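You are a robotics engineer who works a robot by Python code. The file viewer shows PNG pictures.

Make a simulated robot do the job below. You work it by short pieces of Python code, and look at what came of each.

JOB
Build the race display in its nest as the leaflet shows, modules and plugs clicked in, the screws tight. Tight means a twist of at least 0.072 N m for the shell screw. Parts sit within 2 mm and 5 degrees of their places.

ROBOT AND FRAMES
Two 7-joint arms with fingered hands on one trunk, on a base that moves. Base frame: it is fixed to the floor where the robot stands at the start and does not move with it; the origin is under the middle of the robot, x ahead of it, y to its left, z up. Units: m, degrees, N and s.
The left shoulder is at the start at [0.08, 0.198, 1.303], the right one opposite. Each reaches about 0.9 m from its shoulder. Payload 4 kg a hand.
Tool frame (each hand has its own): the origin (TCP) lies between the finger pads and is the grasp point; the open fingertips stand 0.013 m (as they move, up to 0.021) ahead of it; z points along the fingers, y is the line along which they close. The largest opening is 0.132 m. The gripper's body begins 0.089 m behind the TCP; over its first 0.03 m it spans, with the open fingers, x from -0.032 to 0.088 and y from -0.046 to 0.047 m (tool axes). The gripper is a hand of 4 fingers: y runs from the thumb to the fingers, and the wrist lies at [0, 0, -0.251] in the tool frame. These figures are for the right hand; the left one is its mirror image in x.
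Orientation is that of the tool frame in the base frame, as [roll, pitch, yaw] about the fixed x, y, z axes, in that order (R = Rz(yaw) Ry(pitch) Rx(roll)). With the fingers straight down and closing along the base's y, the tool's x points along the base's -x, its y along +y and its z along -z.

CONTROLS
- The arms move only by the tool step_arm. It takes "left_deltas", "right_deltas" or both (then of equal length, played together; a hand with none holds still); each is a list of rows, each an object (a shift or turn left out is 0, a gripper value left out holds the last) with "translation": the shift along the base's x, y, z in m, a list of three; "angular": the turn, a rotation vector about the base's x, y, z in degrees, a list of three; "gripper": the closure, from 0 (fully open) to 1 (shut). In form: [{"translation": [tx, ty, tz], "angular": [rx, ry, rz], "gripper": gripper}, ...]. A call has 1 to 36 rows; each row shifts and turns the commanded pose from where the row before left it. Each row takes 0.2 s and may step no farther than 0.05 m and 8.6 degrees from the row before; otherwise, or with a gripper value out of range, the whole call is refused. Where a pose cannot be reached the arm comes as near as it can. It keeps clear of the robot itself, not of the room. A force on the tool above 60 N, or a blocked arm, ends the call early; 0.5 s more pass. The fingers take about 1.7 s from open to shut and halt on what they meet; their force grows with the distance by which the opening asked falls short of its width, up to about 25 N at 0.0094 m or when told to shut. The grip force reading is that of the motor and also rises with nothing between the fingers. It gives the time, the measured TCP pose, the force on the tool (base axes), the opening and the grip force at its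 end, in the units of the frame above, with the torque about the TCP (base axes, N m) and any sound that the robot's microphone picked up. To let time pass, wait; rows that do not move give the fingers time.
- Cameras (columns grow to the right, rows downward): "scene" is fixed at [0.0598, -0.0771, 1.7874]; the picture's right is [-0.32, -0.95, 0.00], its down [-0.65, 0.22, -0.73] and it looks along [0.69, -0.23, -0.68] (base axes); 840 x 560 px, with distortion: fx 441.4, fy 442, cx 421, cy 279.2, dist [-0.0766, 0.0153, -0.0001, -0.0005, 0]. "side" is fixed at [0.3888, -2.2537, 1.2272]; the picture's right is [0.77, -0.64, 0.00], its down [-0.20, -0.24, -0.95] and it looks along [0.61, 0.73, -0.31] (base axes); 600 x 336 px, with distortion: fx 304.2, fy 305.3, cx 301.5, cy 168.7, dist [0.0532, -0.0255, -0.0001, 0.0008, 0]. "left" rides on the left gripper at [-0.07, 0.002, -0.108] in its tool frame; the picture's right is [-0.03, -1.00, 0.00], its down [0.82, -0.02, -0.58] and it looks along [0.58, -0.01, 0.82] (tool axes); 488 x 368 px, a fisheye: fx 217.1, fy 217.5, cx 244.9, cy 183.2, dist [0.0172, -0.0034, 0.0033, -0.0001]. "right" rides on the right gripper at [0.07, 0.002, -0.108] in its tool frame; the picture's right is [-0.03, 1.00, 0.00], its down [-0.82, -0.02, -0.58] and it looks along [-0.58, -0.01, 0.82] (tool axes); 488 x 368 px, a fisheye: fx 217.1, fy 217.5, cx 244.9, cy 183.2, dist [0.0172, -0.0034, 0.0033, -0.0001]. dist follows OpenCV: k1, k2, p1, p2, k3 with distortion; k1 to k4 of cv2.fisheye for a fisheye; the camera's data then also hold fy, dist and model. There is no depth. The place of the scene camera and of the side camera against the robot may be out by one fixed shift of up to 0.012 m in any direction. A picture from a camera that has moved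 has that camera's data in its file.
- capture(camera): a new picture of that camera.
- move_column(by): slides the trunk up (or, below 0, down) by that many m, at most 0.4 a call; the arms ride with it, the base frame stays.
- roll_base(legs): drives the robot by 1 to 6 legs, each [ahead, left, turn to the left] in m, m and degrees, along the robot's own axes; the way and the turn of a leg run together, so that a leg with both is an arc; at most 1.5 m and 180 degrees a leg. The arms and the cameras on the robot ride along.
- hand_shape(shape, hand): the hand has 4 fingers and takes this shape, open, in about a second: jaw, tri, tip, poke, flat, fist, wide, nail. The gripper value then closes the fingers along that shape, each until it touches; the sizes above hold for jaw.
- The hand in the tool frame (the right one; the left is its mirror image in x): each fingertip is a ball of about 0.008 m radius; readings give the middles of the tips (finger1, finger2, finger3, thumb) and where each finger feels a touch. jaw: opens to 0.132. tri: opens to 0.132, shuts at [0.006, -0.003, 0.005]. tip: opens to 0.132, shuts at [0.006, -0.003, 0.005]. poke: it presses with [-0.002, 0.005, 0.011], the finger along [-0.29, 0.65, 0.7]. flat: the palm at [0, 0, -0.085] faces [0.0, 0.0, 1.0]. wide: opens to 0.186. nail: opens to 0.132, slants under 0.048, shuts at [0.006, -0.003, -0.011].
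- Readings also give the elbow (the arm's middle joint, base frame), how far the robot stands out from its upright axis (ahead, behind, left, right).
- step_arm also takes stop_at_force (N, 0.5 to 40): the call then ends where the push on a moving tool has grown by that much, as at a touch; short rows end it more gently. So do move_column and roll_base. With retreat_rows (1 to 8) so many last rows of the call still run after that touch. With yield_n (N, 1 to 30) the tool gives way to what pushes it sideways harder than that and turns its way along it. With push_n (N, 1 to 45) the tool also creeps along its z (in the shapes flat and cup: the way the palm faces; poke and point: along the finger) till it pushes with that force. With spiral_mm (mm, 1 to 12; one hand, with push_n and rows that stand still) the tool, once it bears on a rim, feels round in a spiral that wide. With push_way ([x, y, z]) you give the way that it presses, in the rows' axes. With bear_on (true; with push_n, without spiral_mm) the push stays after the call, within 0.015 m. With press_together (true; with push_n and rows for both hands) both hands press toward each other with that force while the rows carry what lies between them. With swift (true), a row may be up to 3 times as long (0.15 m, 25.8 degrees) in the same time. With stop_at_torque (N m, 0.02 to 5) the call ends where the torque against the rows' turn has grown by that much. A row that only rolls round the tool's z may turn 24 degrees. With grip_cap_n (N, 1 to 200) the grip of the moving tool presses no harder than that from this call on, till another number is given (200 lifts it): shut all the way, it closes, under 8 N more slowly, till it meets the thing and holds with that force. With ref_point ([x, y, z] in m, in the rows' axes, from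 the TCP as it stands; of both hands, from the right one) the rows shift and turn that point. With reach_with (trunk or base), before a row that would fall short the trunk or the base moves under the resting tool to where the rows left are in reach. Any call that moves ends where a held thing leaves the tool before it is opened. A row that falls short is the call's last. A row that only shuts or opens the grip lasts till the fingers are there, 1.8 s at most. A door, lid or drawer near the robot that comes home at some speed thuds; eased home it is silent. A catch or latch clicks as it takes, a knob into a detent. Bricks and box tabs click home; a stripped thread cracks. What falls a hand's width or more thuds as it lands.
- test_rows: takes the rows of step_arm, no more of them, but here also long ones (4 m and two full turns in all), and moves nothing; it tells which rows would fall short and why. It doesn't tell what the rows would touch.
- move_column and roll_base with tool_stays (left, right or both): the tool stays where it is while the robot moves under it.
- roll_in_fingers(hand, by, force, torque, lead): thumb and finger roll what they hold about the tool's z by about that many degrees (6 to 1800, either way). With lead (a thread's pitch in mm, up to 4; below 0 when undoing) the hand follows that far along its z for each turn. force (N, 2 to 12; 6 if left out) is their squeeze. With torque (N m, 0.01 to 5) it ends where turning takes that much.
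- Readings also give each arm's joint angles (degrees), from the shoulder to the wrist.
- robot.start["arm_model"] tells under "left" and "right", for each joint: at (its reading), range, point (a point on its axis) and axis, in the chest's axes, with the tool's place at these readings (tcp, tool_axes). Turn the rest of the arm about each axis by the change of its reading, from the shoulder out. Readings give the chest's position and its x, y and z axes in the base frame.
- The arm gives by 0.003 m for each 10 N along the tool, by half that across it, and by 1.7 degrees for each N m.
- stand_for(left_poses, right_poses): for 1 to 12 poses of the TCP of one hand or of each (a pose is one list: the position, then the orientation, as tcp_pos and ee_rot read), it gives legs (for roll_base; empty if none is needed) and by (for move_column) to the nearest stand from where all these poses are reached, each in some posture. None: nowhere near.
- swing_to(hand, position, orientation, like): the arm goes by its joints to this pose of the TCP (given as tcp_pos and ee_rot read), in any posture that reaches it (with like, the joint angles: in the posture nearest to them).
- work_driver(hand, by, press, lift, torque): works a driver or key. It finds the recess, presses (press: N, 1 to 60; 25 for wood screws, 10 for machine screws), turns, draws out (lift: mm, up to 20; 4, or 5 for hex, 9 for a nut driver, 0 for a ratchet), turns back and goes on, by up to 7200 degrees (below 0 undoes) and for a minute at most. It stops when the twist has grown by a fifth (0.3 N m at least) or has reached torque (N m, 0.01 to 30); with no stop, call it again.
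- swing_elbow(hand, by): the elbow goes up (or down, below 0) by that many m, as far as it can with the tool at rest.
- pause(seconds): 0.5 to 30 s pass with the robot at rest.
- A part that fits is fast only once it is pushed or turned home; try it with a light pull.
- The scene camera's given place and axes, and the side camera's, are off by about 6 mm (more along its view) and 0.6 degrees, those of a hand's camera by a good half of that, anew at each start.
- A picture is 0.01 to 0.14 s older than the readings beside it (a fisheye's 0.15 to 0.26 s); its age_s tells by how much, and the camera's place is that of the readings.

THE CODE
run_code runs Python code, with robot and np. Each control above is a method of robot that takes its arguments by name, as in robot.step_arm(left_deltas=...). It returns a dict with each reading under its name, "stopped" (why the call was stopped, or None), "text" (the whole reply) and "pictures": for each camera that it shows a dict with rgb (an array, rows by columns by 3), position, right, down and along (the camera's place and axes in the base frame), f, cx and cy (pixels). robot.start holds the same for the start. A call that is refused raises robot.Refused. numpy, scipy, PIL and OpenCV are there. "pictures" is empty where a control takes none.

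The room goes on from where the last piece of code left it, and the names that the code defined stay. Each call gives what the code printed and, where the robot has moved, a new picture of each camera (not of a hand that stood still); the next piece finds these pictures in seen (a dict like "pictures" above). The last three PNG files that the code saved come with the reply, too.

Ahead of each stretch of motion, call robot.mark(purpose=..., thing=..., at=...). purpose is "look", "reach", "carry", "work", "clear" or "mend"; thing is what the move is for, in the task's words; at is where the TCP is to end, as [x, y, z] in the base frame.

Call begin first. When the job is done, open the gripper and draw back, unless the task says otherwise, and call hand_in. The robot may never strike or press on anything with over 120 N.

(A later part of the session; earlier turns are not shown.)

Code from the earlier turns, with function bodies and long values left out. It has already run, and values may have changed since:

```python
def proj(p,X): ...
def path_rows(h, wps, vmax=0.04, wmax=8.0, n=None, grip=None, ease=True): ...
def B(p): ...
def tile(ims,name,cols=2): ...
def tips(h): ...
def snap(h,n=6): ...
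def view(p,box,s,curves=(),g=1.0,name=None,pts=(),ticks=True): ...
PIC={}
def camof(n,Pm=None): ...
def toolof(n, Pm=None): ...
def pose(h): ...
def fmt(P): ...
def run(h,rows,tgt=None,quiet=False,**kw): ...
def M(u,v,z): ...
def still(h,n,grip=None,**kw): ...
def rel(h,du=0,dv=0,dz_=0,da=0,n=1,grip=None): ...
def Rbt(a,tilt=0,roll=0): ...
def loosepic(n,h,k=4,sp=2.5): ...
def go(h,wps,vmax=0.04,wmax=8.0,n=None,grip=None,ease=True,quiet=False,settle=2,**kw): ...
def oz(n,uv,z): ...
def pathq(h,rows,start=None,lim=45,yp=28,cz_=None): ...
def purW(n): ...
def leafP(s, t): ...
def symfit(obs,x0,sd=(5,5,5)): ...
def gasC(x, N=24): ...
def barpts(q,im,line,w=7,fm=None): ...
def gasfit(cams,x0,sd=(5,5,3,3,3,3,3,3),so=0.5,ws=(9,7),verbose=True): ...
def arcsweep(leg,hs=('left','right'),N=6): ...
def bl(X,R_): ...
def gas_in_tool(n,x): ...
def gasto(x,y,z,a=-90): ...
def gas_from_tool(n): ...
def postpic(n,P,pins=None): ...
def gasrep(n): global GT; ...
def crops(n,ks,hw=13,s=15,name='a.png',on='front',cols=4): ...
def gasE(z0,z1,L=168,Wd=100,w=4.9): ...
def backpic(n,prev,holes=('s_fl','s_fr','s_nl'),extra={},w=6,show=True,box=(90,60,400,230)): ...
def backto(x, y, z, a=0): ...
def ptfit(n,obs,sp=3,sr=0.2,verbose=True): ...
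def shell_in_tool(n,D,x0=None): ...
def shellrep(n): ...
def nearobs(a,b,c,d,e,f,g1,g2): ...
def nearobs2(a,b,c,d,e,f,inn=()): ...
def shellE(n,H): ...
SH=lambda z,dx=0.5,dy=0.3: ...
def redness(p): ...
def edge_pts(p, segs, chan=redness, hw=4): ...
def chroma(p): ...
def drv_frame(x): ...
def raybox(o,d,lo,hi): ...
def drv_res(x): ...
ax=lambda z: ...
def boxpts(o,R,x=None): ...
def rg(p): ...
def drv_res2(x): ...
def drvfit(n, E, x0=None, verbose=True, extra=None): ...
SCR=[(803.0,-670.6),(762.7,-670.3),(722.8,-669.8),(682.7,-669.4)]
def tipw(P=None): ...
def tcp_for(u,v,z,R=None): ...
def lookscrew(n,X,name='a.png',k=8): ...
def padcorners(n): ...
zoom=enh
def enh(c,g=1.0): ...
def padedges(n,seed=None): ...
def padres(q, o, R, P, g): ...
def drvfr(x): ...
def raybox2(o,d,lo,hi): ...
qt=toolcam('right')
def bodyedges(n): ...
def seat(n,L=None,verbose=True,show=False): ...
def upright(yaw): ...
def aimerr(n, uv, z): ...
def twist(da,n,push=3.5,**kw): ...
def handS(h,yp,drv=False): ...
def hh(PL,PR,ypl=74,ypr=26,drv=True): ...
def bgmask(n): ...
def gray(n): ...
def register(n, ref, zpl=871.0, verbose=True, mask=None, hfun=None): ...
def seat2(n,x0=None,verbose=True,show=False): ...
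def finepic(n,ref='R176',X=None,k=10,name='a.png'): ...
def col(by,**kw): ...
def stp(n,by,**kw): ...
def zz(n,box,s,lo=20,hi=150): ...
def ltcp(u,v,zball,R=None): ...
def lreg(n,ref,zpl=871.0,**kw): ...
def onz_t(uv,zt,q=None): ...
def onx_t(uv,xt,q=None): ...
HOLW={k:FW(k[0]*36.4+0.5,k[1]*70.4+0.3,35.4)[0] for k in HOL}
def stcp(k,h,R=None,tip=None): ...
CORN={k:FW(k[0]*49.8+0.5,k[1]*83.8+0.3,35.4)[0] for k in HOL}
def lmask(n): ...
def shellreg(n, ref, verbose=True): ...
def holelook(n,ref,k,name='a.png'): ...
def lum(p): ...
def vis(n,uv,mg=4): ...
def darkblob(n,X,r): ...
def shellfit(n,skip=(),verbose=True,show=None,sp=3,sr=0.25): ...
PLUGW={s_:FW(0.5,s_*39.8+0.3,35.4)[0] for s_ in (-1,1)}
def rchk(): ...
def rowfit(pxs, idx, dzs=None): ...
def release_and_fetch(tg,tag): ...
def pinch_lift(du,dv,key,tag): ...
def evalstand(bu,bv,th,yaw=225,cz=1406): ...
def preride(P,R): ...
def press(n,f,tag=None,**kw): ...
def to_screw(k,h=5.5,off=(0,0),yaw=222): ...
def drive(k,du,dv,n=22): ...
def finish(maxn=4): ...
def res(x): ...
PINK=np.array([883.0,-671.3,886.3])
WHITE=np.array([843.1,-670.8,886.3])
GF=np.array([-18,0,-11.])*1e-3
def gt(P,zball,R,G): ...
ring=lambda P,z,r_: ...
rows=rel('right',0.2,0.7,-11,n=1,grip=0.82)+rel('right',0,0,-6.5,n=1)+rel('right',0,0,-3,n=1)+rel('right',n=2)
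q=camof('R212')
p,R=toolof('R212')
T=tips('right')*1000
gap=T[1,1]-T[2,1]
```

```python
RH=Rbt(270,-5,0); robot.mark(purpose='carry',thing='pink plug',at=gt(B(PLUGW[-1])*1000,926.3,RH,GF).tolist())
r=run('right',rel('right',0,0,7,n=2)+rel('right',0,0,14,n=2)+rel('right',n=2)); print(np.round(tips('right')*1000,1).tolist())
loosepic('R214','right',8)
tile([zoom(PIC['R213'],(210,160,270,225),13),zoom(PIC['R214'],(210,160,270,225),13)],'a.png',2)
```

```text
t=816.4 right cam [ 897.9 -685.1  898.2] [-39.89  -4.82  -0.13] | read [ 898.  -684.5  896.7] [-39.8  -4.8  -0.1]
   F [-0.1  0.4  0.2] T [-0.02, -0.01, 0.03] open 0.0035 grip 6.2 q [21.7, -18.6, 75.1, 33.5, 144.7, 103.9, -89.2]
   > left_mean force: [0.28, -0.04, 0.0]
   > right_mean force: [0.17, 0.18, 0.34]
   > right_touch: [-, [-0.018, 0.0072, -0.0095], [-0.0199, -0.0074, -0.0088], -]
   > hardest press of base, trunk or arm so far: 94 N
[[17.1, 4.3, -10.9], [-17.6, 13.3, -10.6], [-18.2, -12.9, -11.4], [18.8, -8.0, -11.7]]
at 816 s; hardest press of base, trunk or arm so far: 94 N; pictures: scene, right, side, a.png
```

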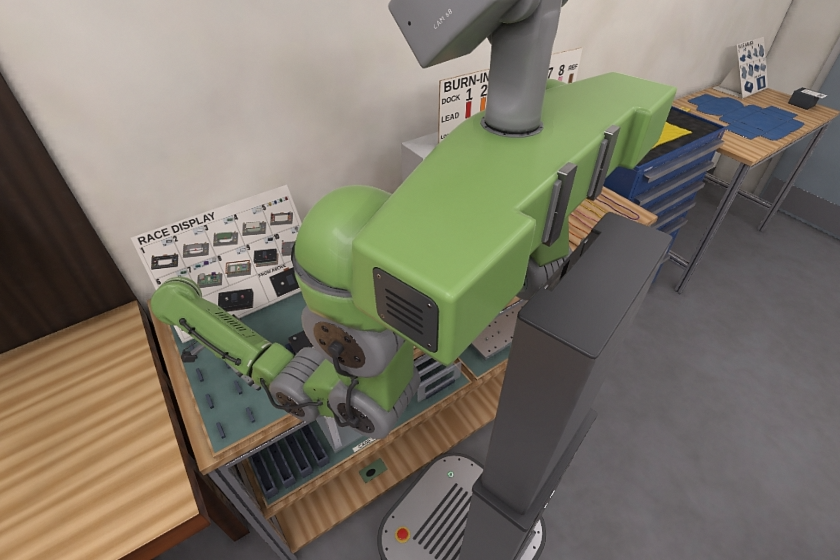

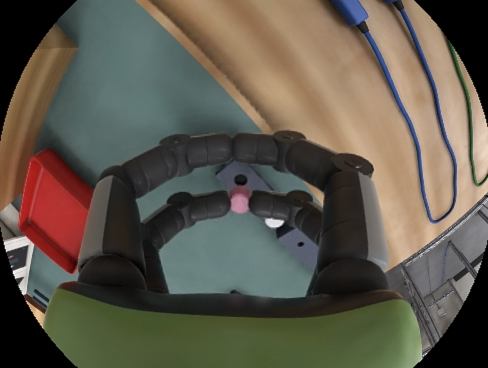

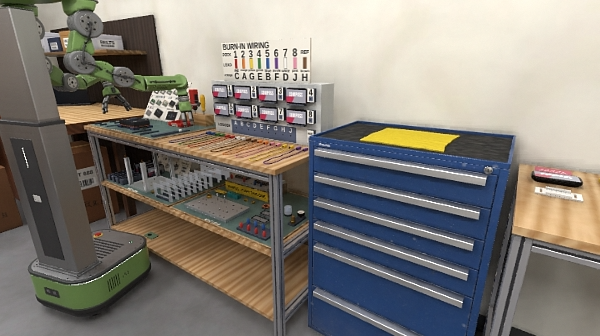

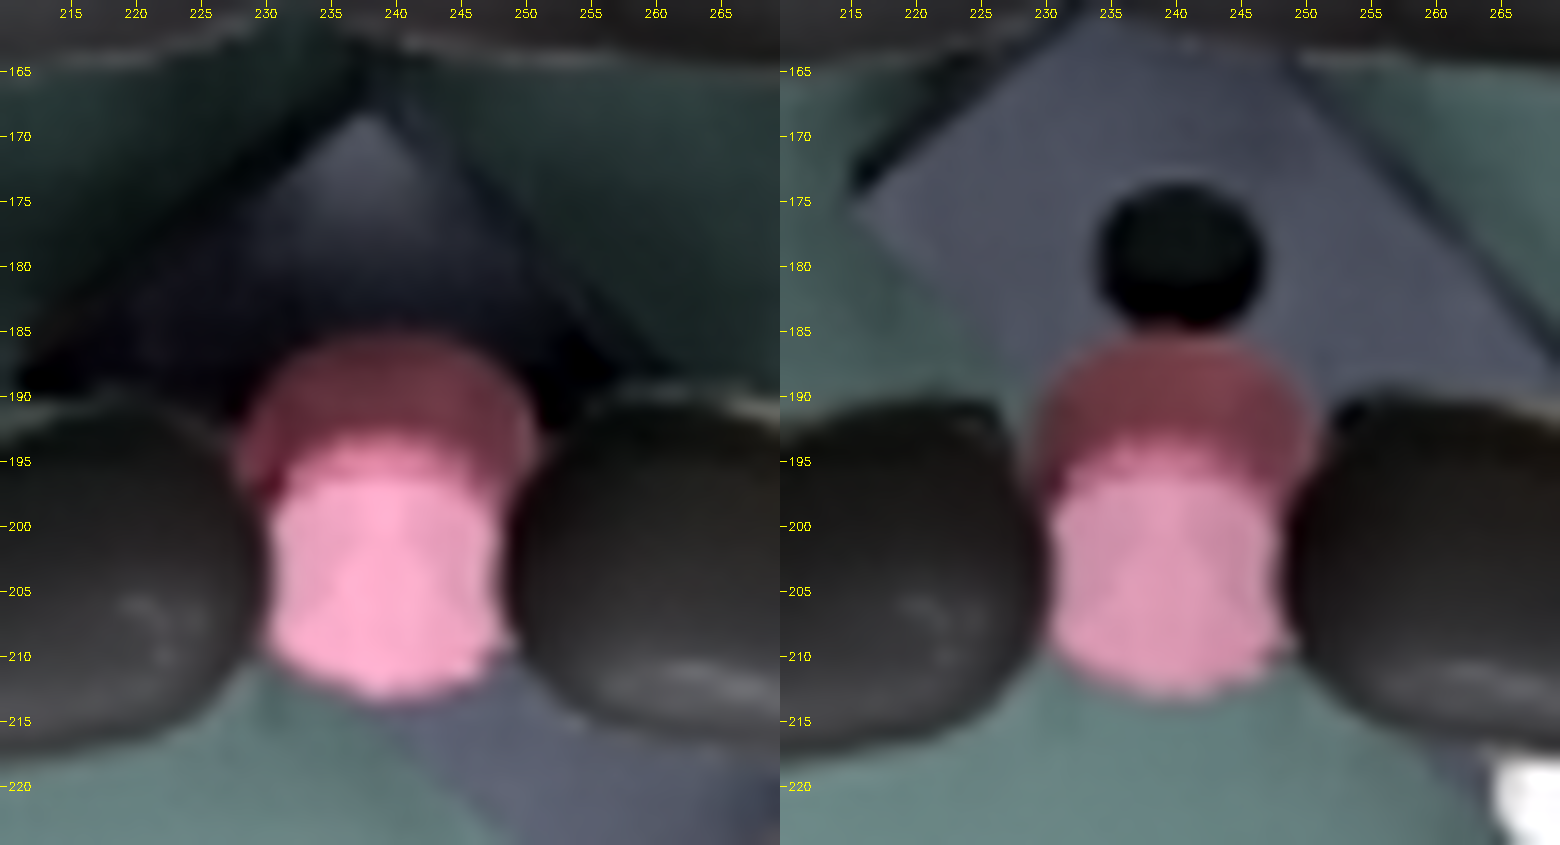

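```python
PT=onz_t((239.3,203.7),-11.5,qt)*1e-3; print(PT*1000)
HP=B(PLUGW[-1])*1000; tg=gt(HP,937.5,RH,PT); p,R=pose('right')
wps=[(gt((872,-640),945,Rbt(312,-5,0),PT),Rbt(312,-5,0)),(gt((785,-385),953,Rbt(274,-5,0),PT),Rbt(274,-5,0)),(tg+[0,0,0.008],RH),(tg,None)]
rows=path_rows('right',wps); pathq('right',rows,lim=20,yp=15)
print(robot.test_rows(right_deltas=rows)['text'])
```

```text
[-18.7536   0.1394 -11.5   ]
   0 [893, -674, 912] [21, -17, 65, 49, 139, 114, -90] 0.0
   3 [856, -581, 938] [6, -25, 70, 57, 132, 124, -66] 0.0
   6 [816, -478, 941] [-11, -25, 68, 60, 127, 131, -38] 0.0
   9 [779, -375, 938] [-26, -15, 61, 57, 126, 135, -11] 0.0
   10 [777, -365, 928] [-27, -13, 58, 56, 127, 133, -7] 0.0
arm {} hand {'mat': (19.0, 0, 0), 'back': (-3.9, 10, 0), 'post': (10.8, 10, 0), 'teal': (5.4, 10, 0), 'purple': (4.8, 10, 0), 'walls': (13.4, 10, 0), 'pin': (16.6, 10, 0), 'guide': (19.7, 10, 0), 'stack': (19.1, 10, 0), 'board': (15.8, 10, 0)}
every row is in reach
right fingertips at the last pose, as now bent (base frame): [[0.848, -0.152, 0.939], [0.83, -0.12, 0.936], [0.855, -0.113, 0.936], [0.86, -0.149, 0.94]]
at 816 s; hardest press of base, trunk or arm so far: 94 N; pictures: scene, side
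```

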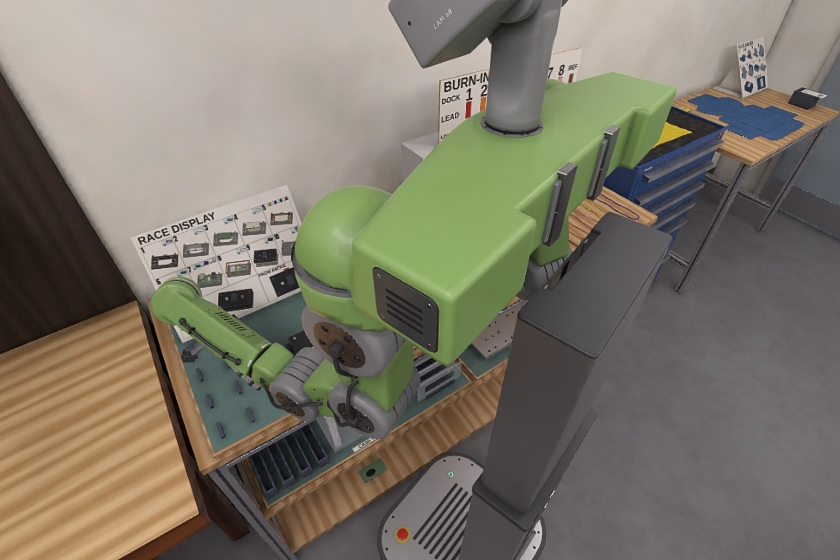

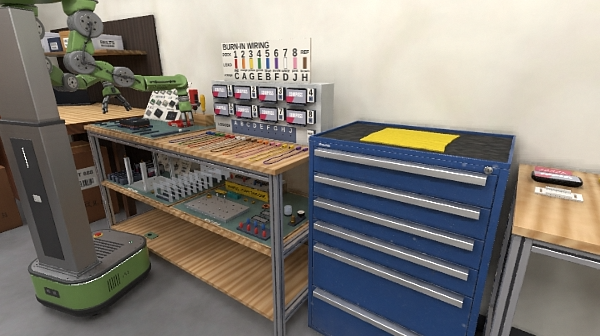

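```python
tg=gt(HP,943,RH,PT)
wps=[(gt((872,-640),945,Rbt(312,-5,0),PT),Rbt(312,-5,0)),(gt((783,-375),955,Rbt(273,-5,0),PT),Rbt(273,-5,0)),(tg+[0,0,0.006],RH),(tg,None)]
r=go('right',wps,vmax=0.035); print(np.round(tips('right')*1000,1).tolist())
loosepic('R215','right',8); loosepic('L109','left',8)
tile([zoom(PIC['R214'],(210,160,270,225),13),zoom(PIC['R215'],(210,160,270,225),13)],'a.png',2)
tile([zoom(PIC['R215'],(130,90,360,300),6)],'b.png',1)
tile([zoom(PIC['L109'],(190,190,300,290),10)],'c.png',1)
```

```text
t=820.1 right cam [ 775.9 -365.1  930.9] [-90.07  -5.31   0.19] | read [ 775.8 -364.6  930.6] [-90.   -5.3   0.2] | aim [ 776.8 -364.9  933.2] [-90.  -5.  -0.]
   F [ 0.2 -0.2  0.2] T [0.03, 0.0, 0.0] open 0.0035 grip 6.0 q [-27.8, -17.3, 70.3, 44.9, 131.2, 126.3, -2.4]
   > left_mean force: [-0.03, 0.12, 0.08]
   > right_mean force: [0.01, -0.14, 0.08]
   > right_touch: [-, [-0.0179, 0.0077, -0.0083], [-0.0189, -0.007, -0.008], -]
   > hardest press of base, trunk or arm so far: 94 N
[[17.1, 4.3, -10.9], [-17.6, 13.3, -10.6], [-18.2, -12.9, -11.4], [18.8, -8.0, -11.7]]
at 820 s; hardest press of base, trunk or arm so far: 94 N; pictures: scene, right, side, a.png, b.png, c.png
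```

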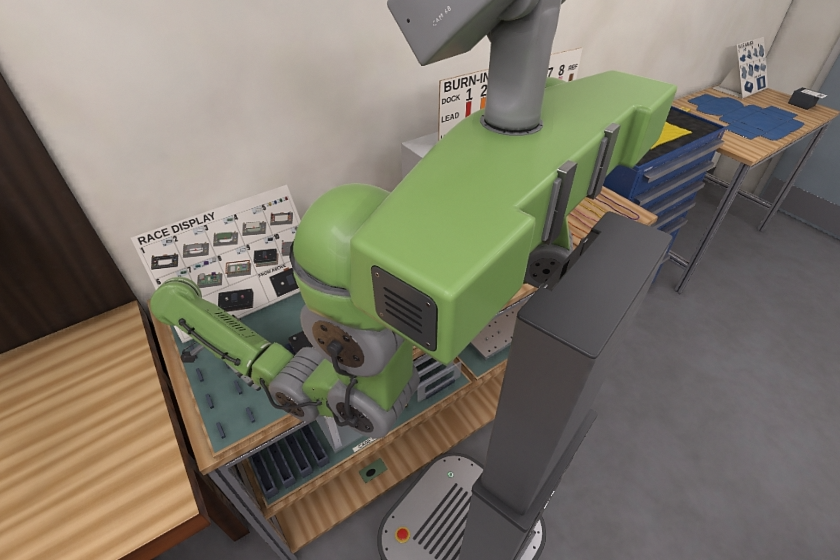

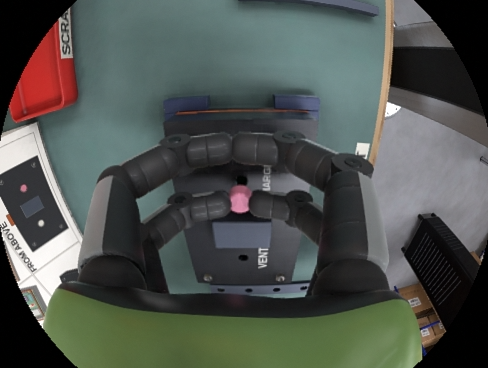

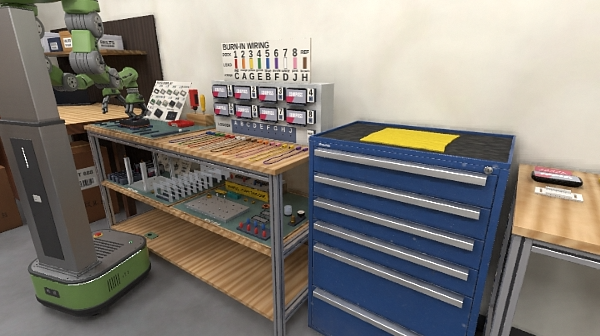

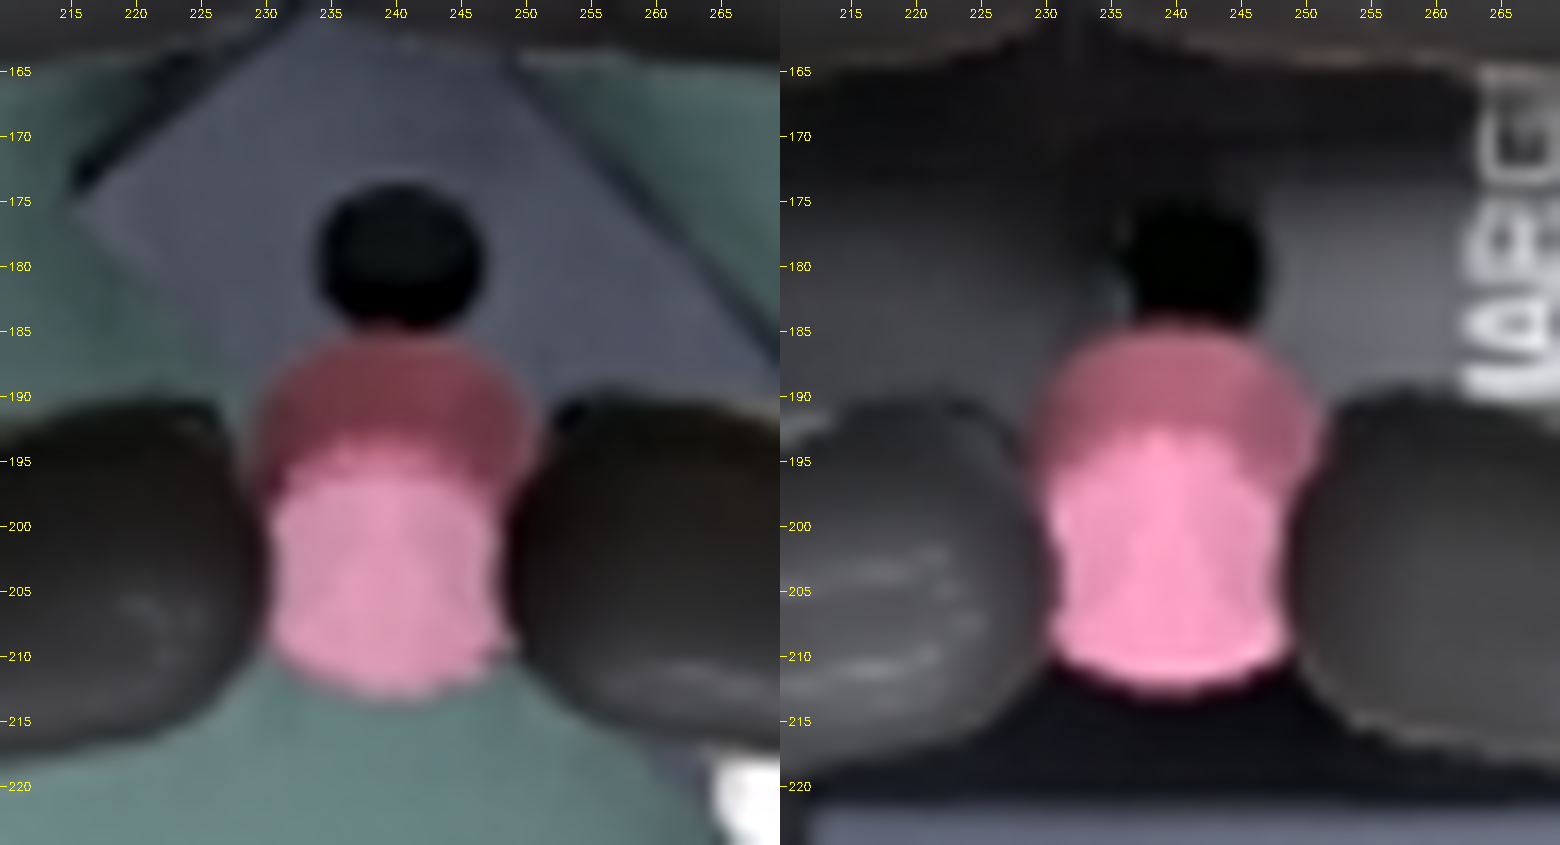

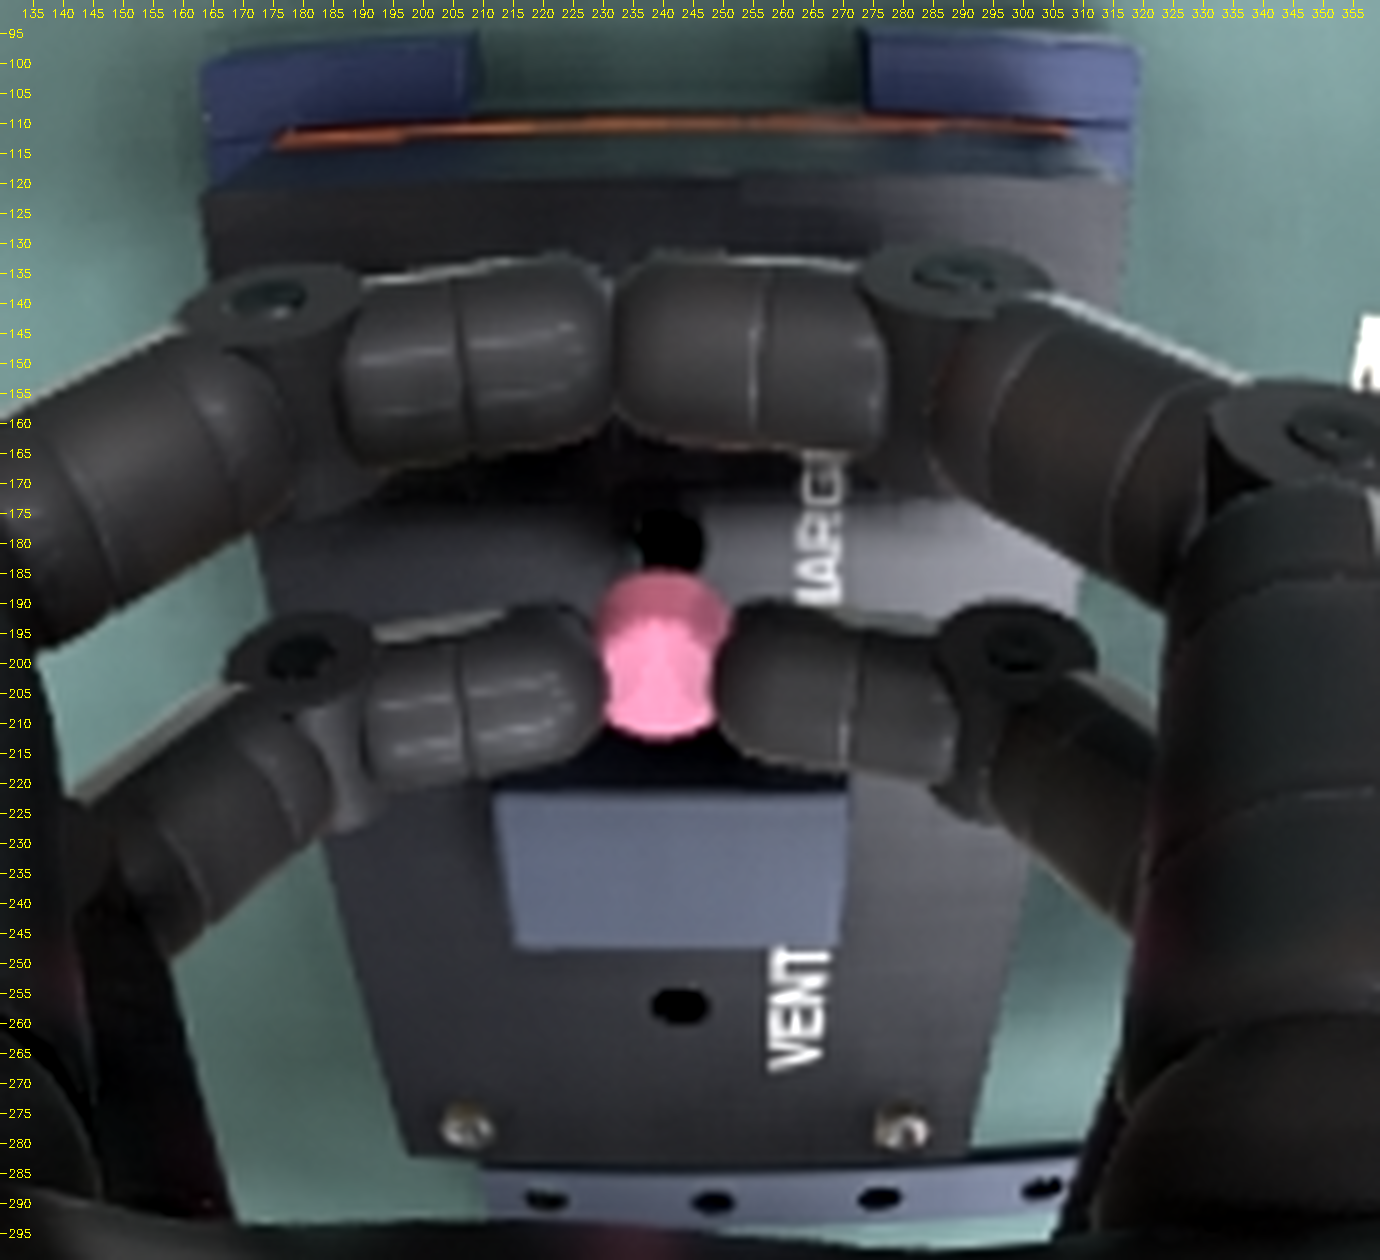

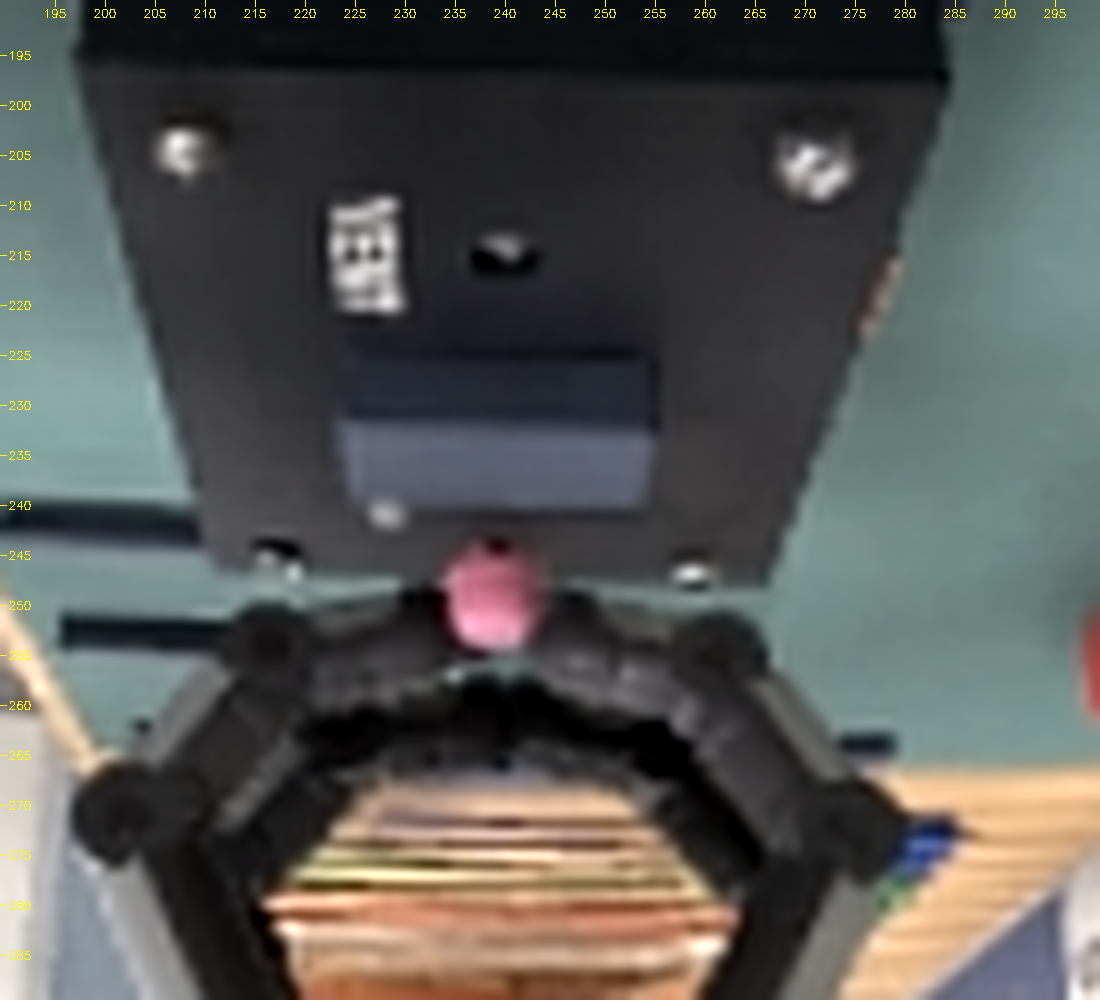

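```python
def shellpts(d):
    out=[]
    for k,uv in d.items():
        if k[0]=='h': X=PLUGW[k[1]]
        elif k[0]=='s': X=HOLW[k[1]]+[0,0,0.0033]
        elif k[0]=='c': X=CORN[k[1]]
        out.append((X,uv))
    return out
print({k:np.round(B(v)*1000,1) for k,v in CORN.items()} if isinstance(CORN,dict) else CORN)
ptfit('R215',shellpts({('h',-1):(241.4,179.9),('h',1):(242.9,257.1),('s',(1,1)):(207.5,277.8),('s',(-1,1)):(280,277.8),('c',(1,-1)):(163.2,122.3),('c',(-1,-1)):(317.7,121.5),('c',(1,1)):(197.7,282),('c',(-1,1)):(291.2,282)}),sr=0.2)
p,R=toolof('R215'); PT=onz_t((239.5,203.2),-11.3,qt)*1e-3
print('plug top',B(p+R@PT)*1000,'hole',oz('R215',(241.4,179.9),917),HP)
q=camof('R215'); c=B(p+R@PT)*1000
a=view(q,(215,165,265,220),16,[ring(c,c[2],7.5),ring(c,c[2]-9.3,7.5),ring(HP,917,3.9)],g=0.7); tile([a],'a.png',1)
```

```text
{(-1, -1): array([ 726.5, -388.8,  917. ]), (-1, 1): array([ 728. , -221.2,  917. ]), (1, -1): array([ 826.1, -389.7,  917. ]), (1, 1): array([ 827.6, -222.1,  917. ])}
R215 [ 1.22  1.84  2.52 -0.16 -0.08  0.23] res [-0.3  1.1  0.3 -0.3  0.4  0.1 -0.1  0.1 -0.1  0.2  0.3 -1.3  0.  -0.2 -0.5 -0.1]
plug top [ 777.0644 -344.4399  942.7018] hole [ 776.5 -346.1  917. ] [ 776.7013 -345.2287  916.9574]
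at 820 s; hardest press of base, trunk or arm so far: 94 N; pictures: a.png
```

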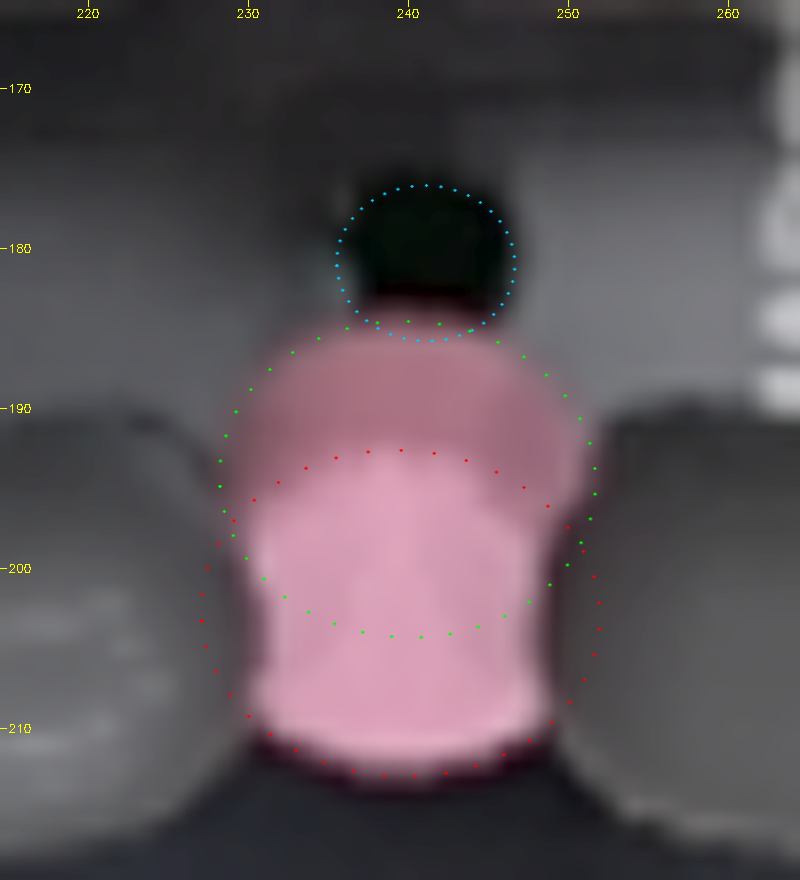

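```python
r=run('right',rel('right',-0.4,-1.1,-6.5,n=1)+rel('right',0,0,-3,n=1)+rel('right',n=2))
loosepic('R216','right',8); PIC['L110']=snap('left',8)
tile([zoom(PIC['R216'],(130,90,360,300),6)],'b.png',1)
tile([zoom(PIC['R216'],(215,165,265,220),14,0,140),zoom(PIC['L110'],(220,225,260,265),19)],'a.png',2)
```

```text
t=821.0 right cam [ 777.2 -365.9  922.6] [-89.9   -5.27   0.16] | read [ 777.1 -365.3  920.8] [-90.   -5.3   0.1]
   F [-0.2  0.6  0. ] T [0.0, -0.01, -0.02] open 0.0035 grip 5.8 q [-27.6, -16.7, 68.5, 45.0, 132.3, 124.7, -1.5]
   > left_mean force: [0.1, -0.41, -0.16]
   > right_mean force: [0.42, -0.08, 0.26]
   > right_touch: [-, [-0.0173, 0.0073, -0.0078], [-0.0185, -0.007, -0.0084], -]
   > hardest press of base, trunk or arm so far: 94 N
at 821 s; hardest press of base, trunk or arm so far: 94 N; pictures: scene, right, side, b.png, a.png
```

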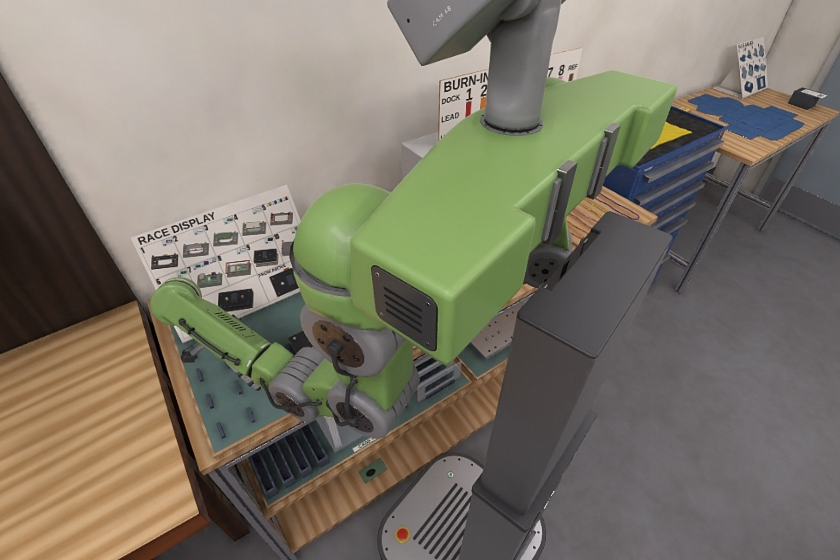

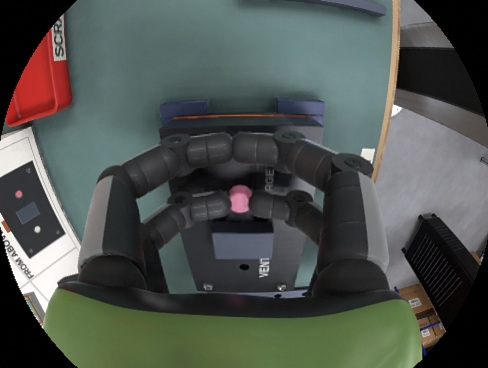

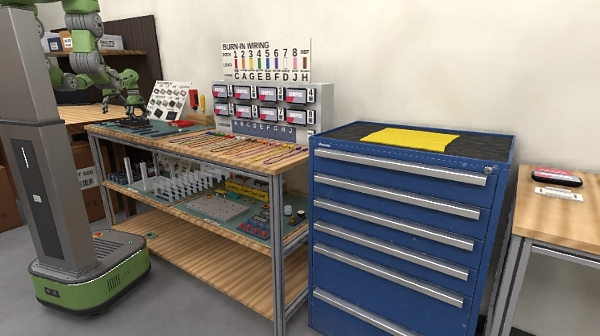

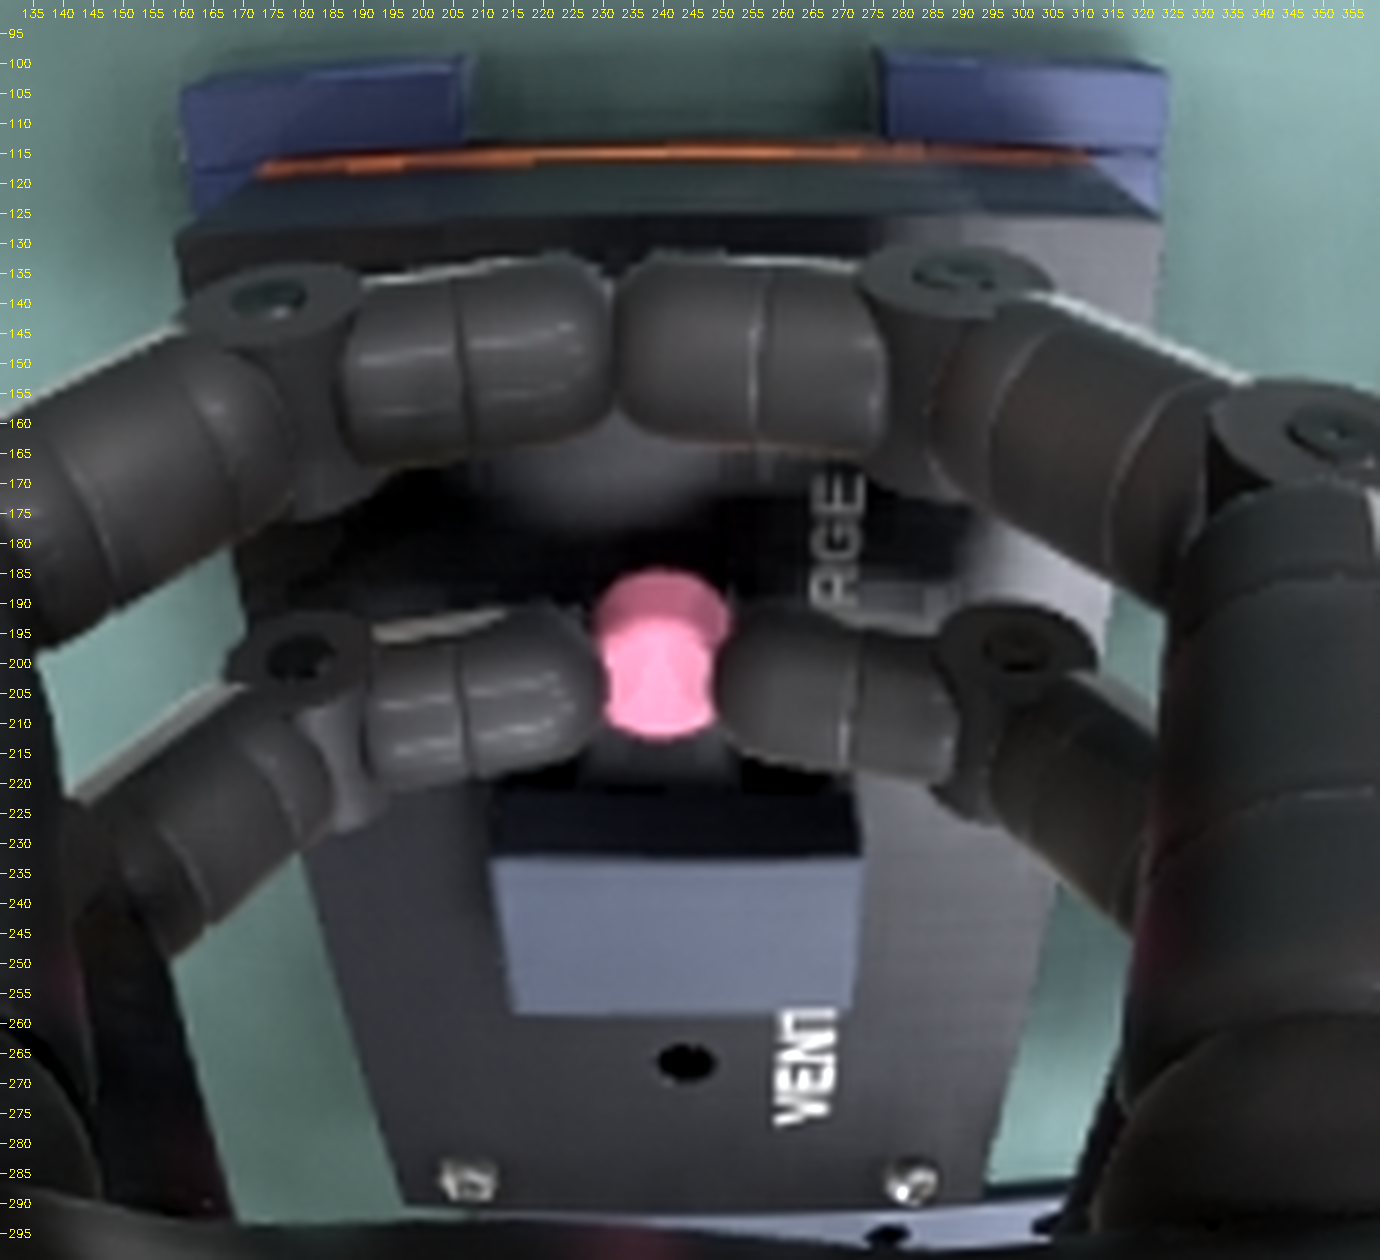

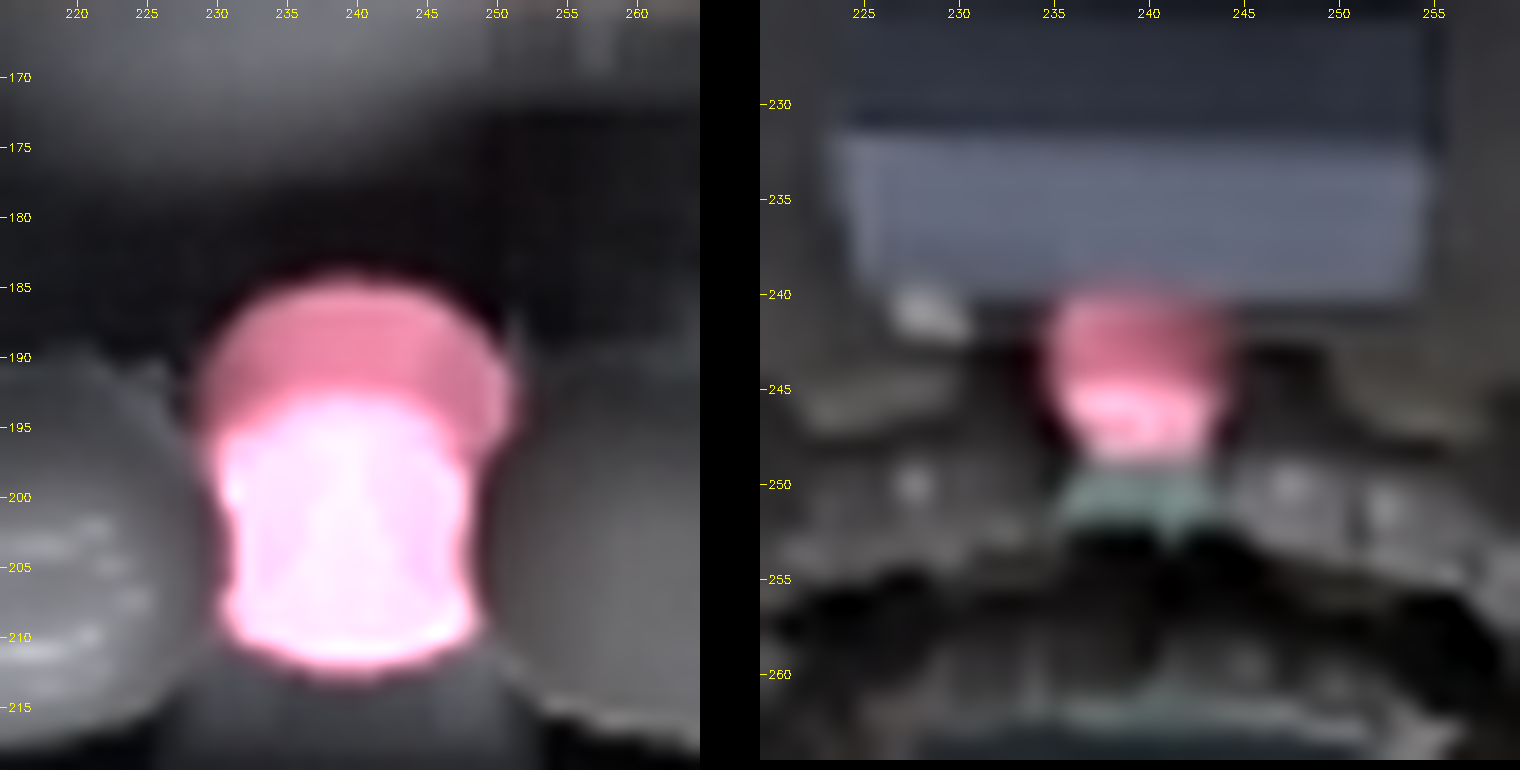

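```python
F215=[((242.9,257.1),917),((207.5,277.8),920.3),((280,277.8),920.3),((163.2,122.3),917),((317.7,121.5),917),((197.7,282),917),((291.2,282),917),((211.8,221.8),928.3),((270.5,221.4),928.3),((215.4,247.4),928.3),((269.3,247),928.3)]
X215=[M(*oz('R215',uv,z)) for uv,z in F215]
o216=[(243.9,266.6),(207.5,286.5),(281.4,286.4),(158.8,129),(323.2,126.3),(197,290.3),(293,289.8),(211.2,232.6),(273.1,232.3),(215,258.4),(271.3,257.8)]
ptfit('R216',list(zip(X215,o216)),sr=0.2)
p,R=toolof('R216'); print('plug top',B(p+R@PT)*1000,'hole',HP, oz('R215',(241.4,179.9),917))
```

```text
R216 [ 0.79  0.9   0.35 -0.05  0.05 -0.04] res [-0.2 -0.1 -0.2  0.1  0.3  0.  -0.3 -0.1  0.3  1.5  0.3  0.1  0.1  0.3 -0.1  0.1 -0.3 -0.1  0.2 -0.4 -0.2 -0.3]
plug top [ 777.7992 -345.8506  932.4803] hole [ 776.7013 -345.2287  916.9574] [ 776.5 -346.1  917. ]
at 821 s; hardest press of base, trunk or arm so far: 94 N; pictures: none, as the robot has not moved
```

```python
robot.mark(purpose='work',thing='pink plug',at=gt(HP,926.3,RH,PT).tolist())
r=run('right',rel('right',-1.1,0.1,0,n=1),quiet=True)
r=run('right',rel('right',n=8),push_n=5,push_way=[0,0,-1]); print(np.round(tips('right')*1000,1).tolist())
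loosepic('R217','right',8); PIC['L111']=snap('left',8)
tile([zoom(PIC['R217'],(130,90,360,300),6)],'b.png',1)
tile([zoom(PIC['R217'],(215,165,265,220),14),zoom(PIC['L111'],(220,225,260,265),19)],'a.png',2)
```

```text
t=823.6 right cam [ 776.  -364.9  918.4] [-89.98  -5.11   0.36] | read [ 775.5 -363.3  918.6] [-89.8  -5.    0.4]
   F [ 0.9 -1.3  5.4] T [0.1, 0.02, -0.01] open 0.0032 grip 6.2 q [-27.7, -16.7, 67.7, 45.5, 132.9, 123.7, -0.9]
   > left_mean force: [0.03, 0.04, -0.04]
   > right_mean force: [-0.33, -0.95, 3.52]
   > right_touch: [-, [-0.0177, 0.0069, -0.0082], [-0.0186, -0.0069, -0.0066], -]
   > hardest press of base, trunk or arm so far: 94 N
[[17.1, 4.3, -10.9], [-18.1, 12.4, -12.5], [-18.2, -12.9, -11.4], [18.9, -8.3, -10.6]]
at 824 s; hardest press of base, trunk or arm so far: 94 N; pictures: scene, right, side, b.png, a.png
```

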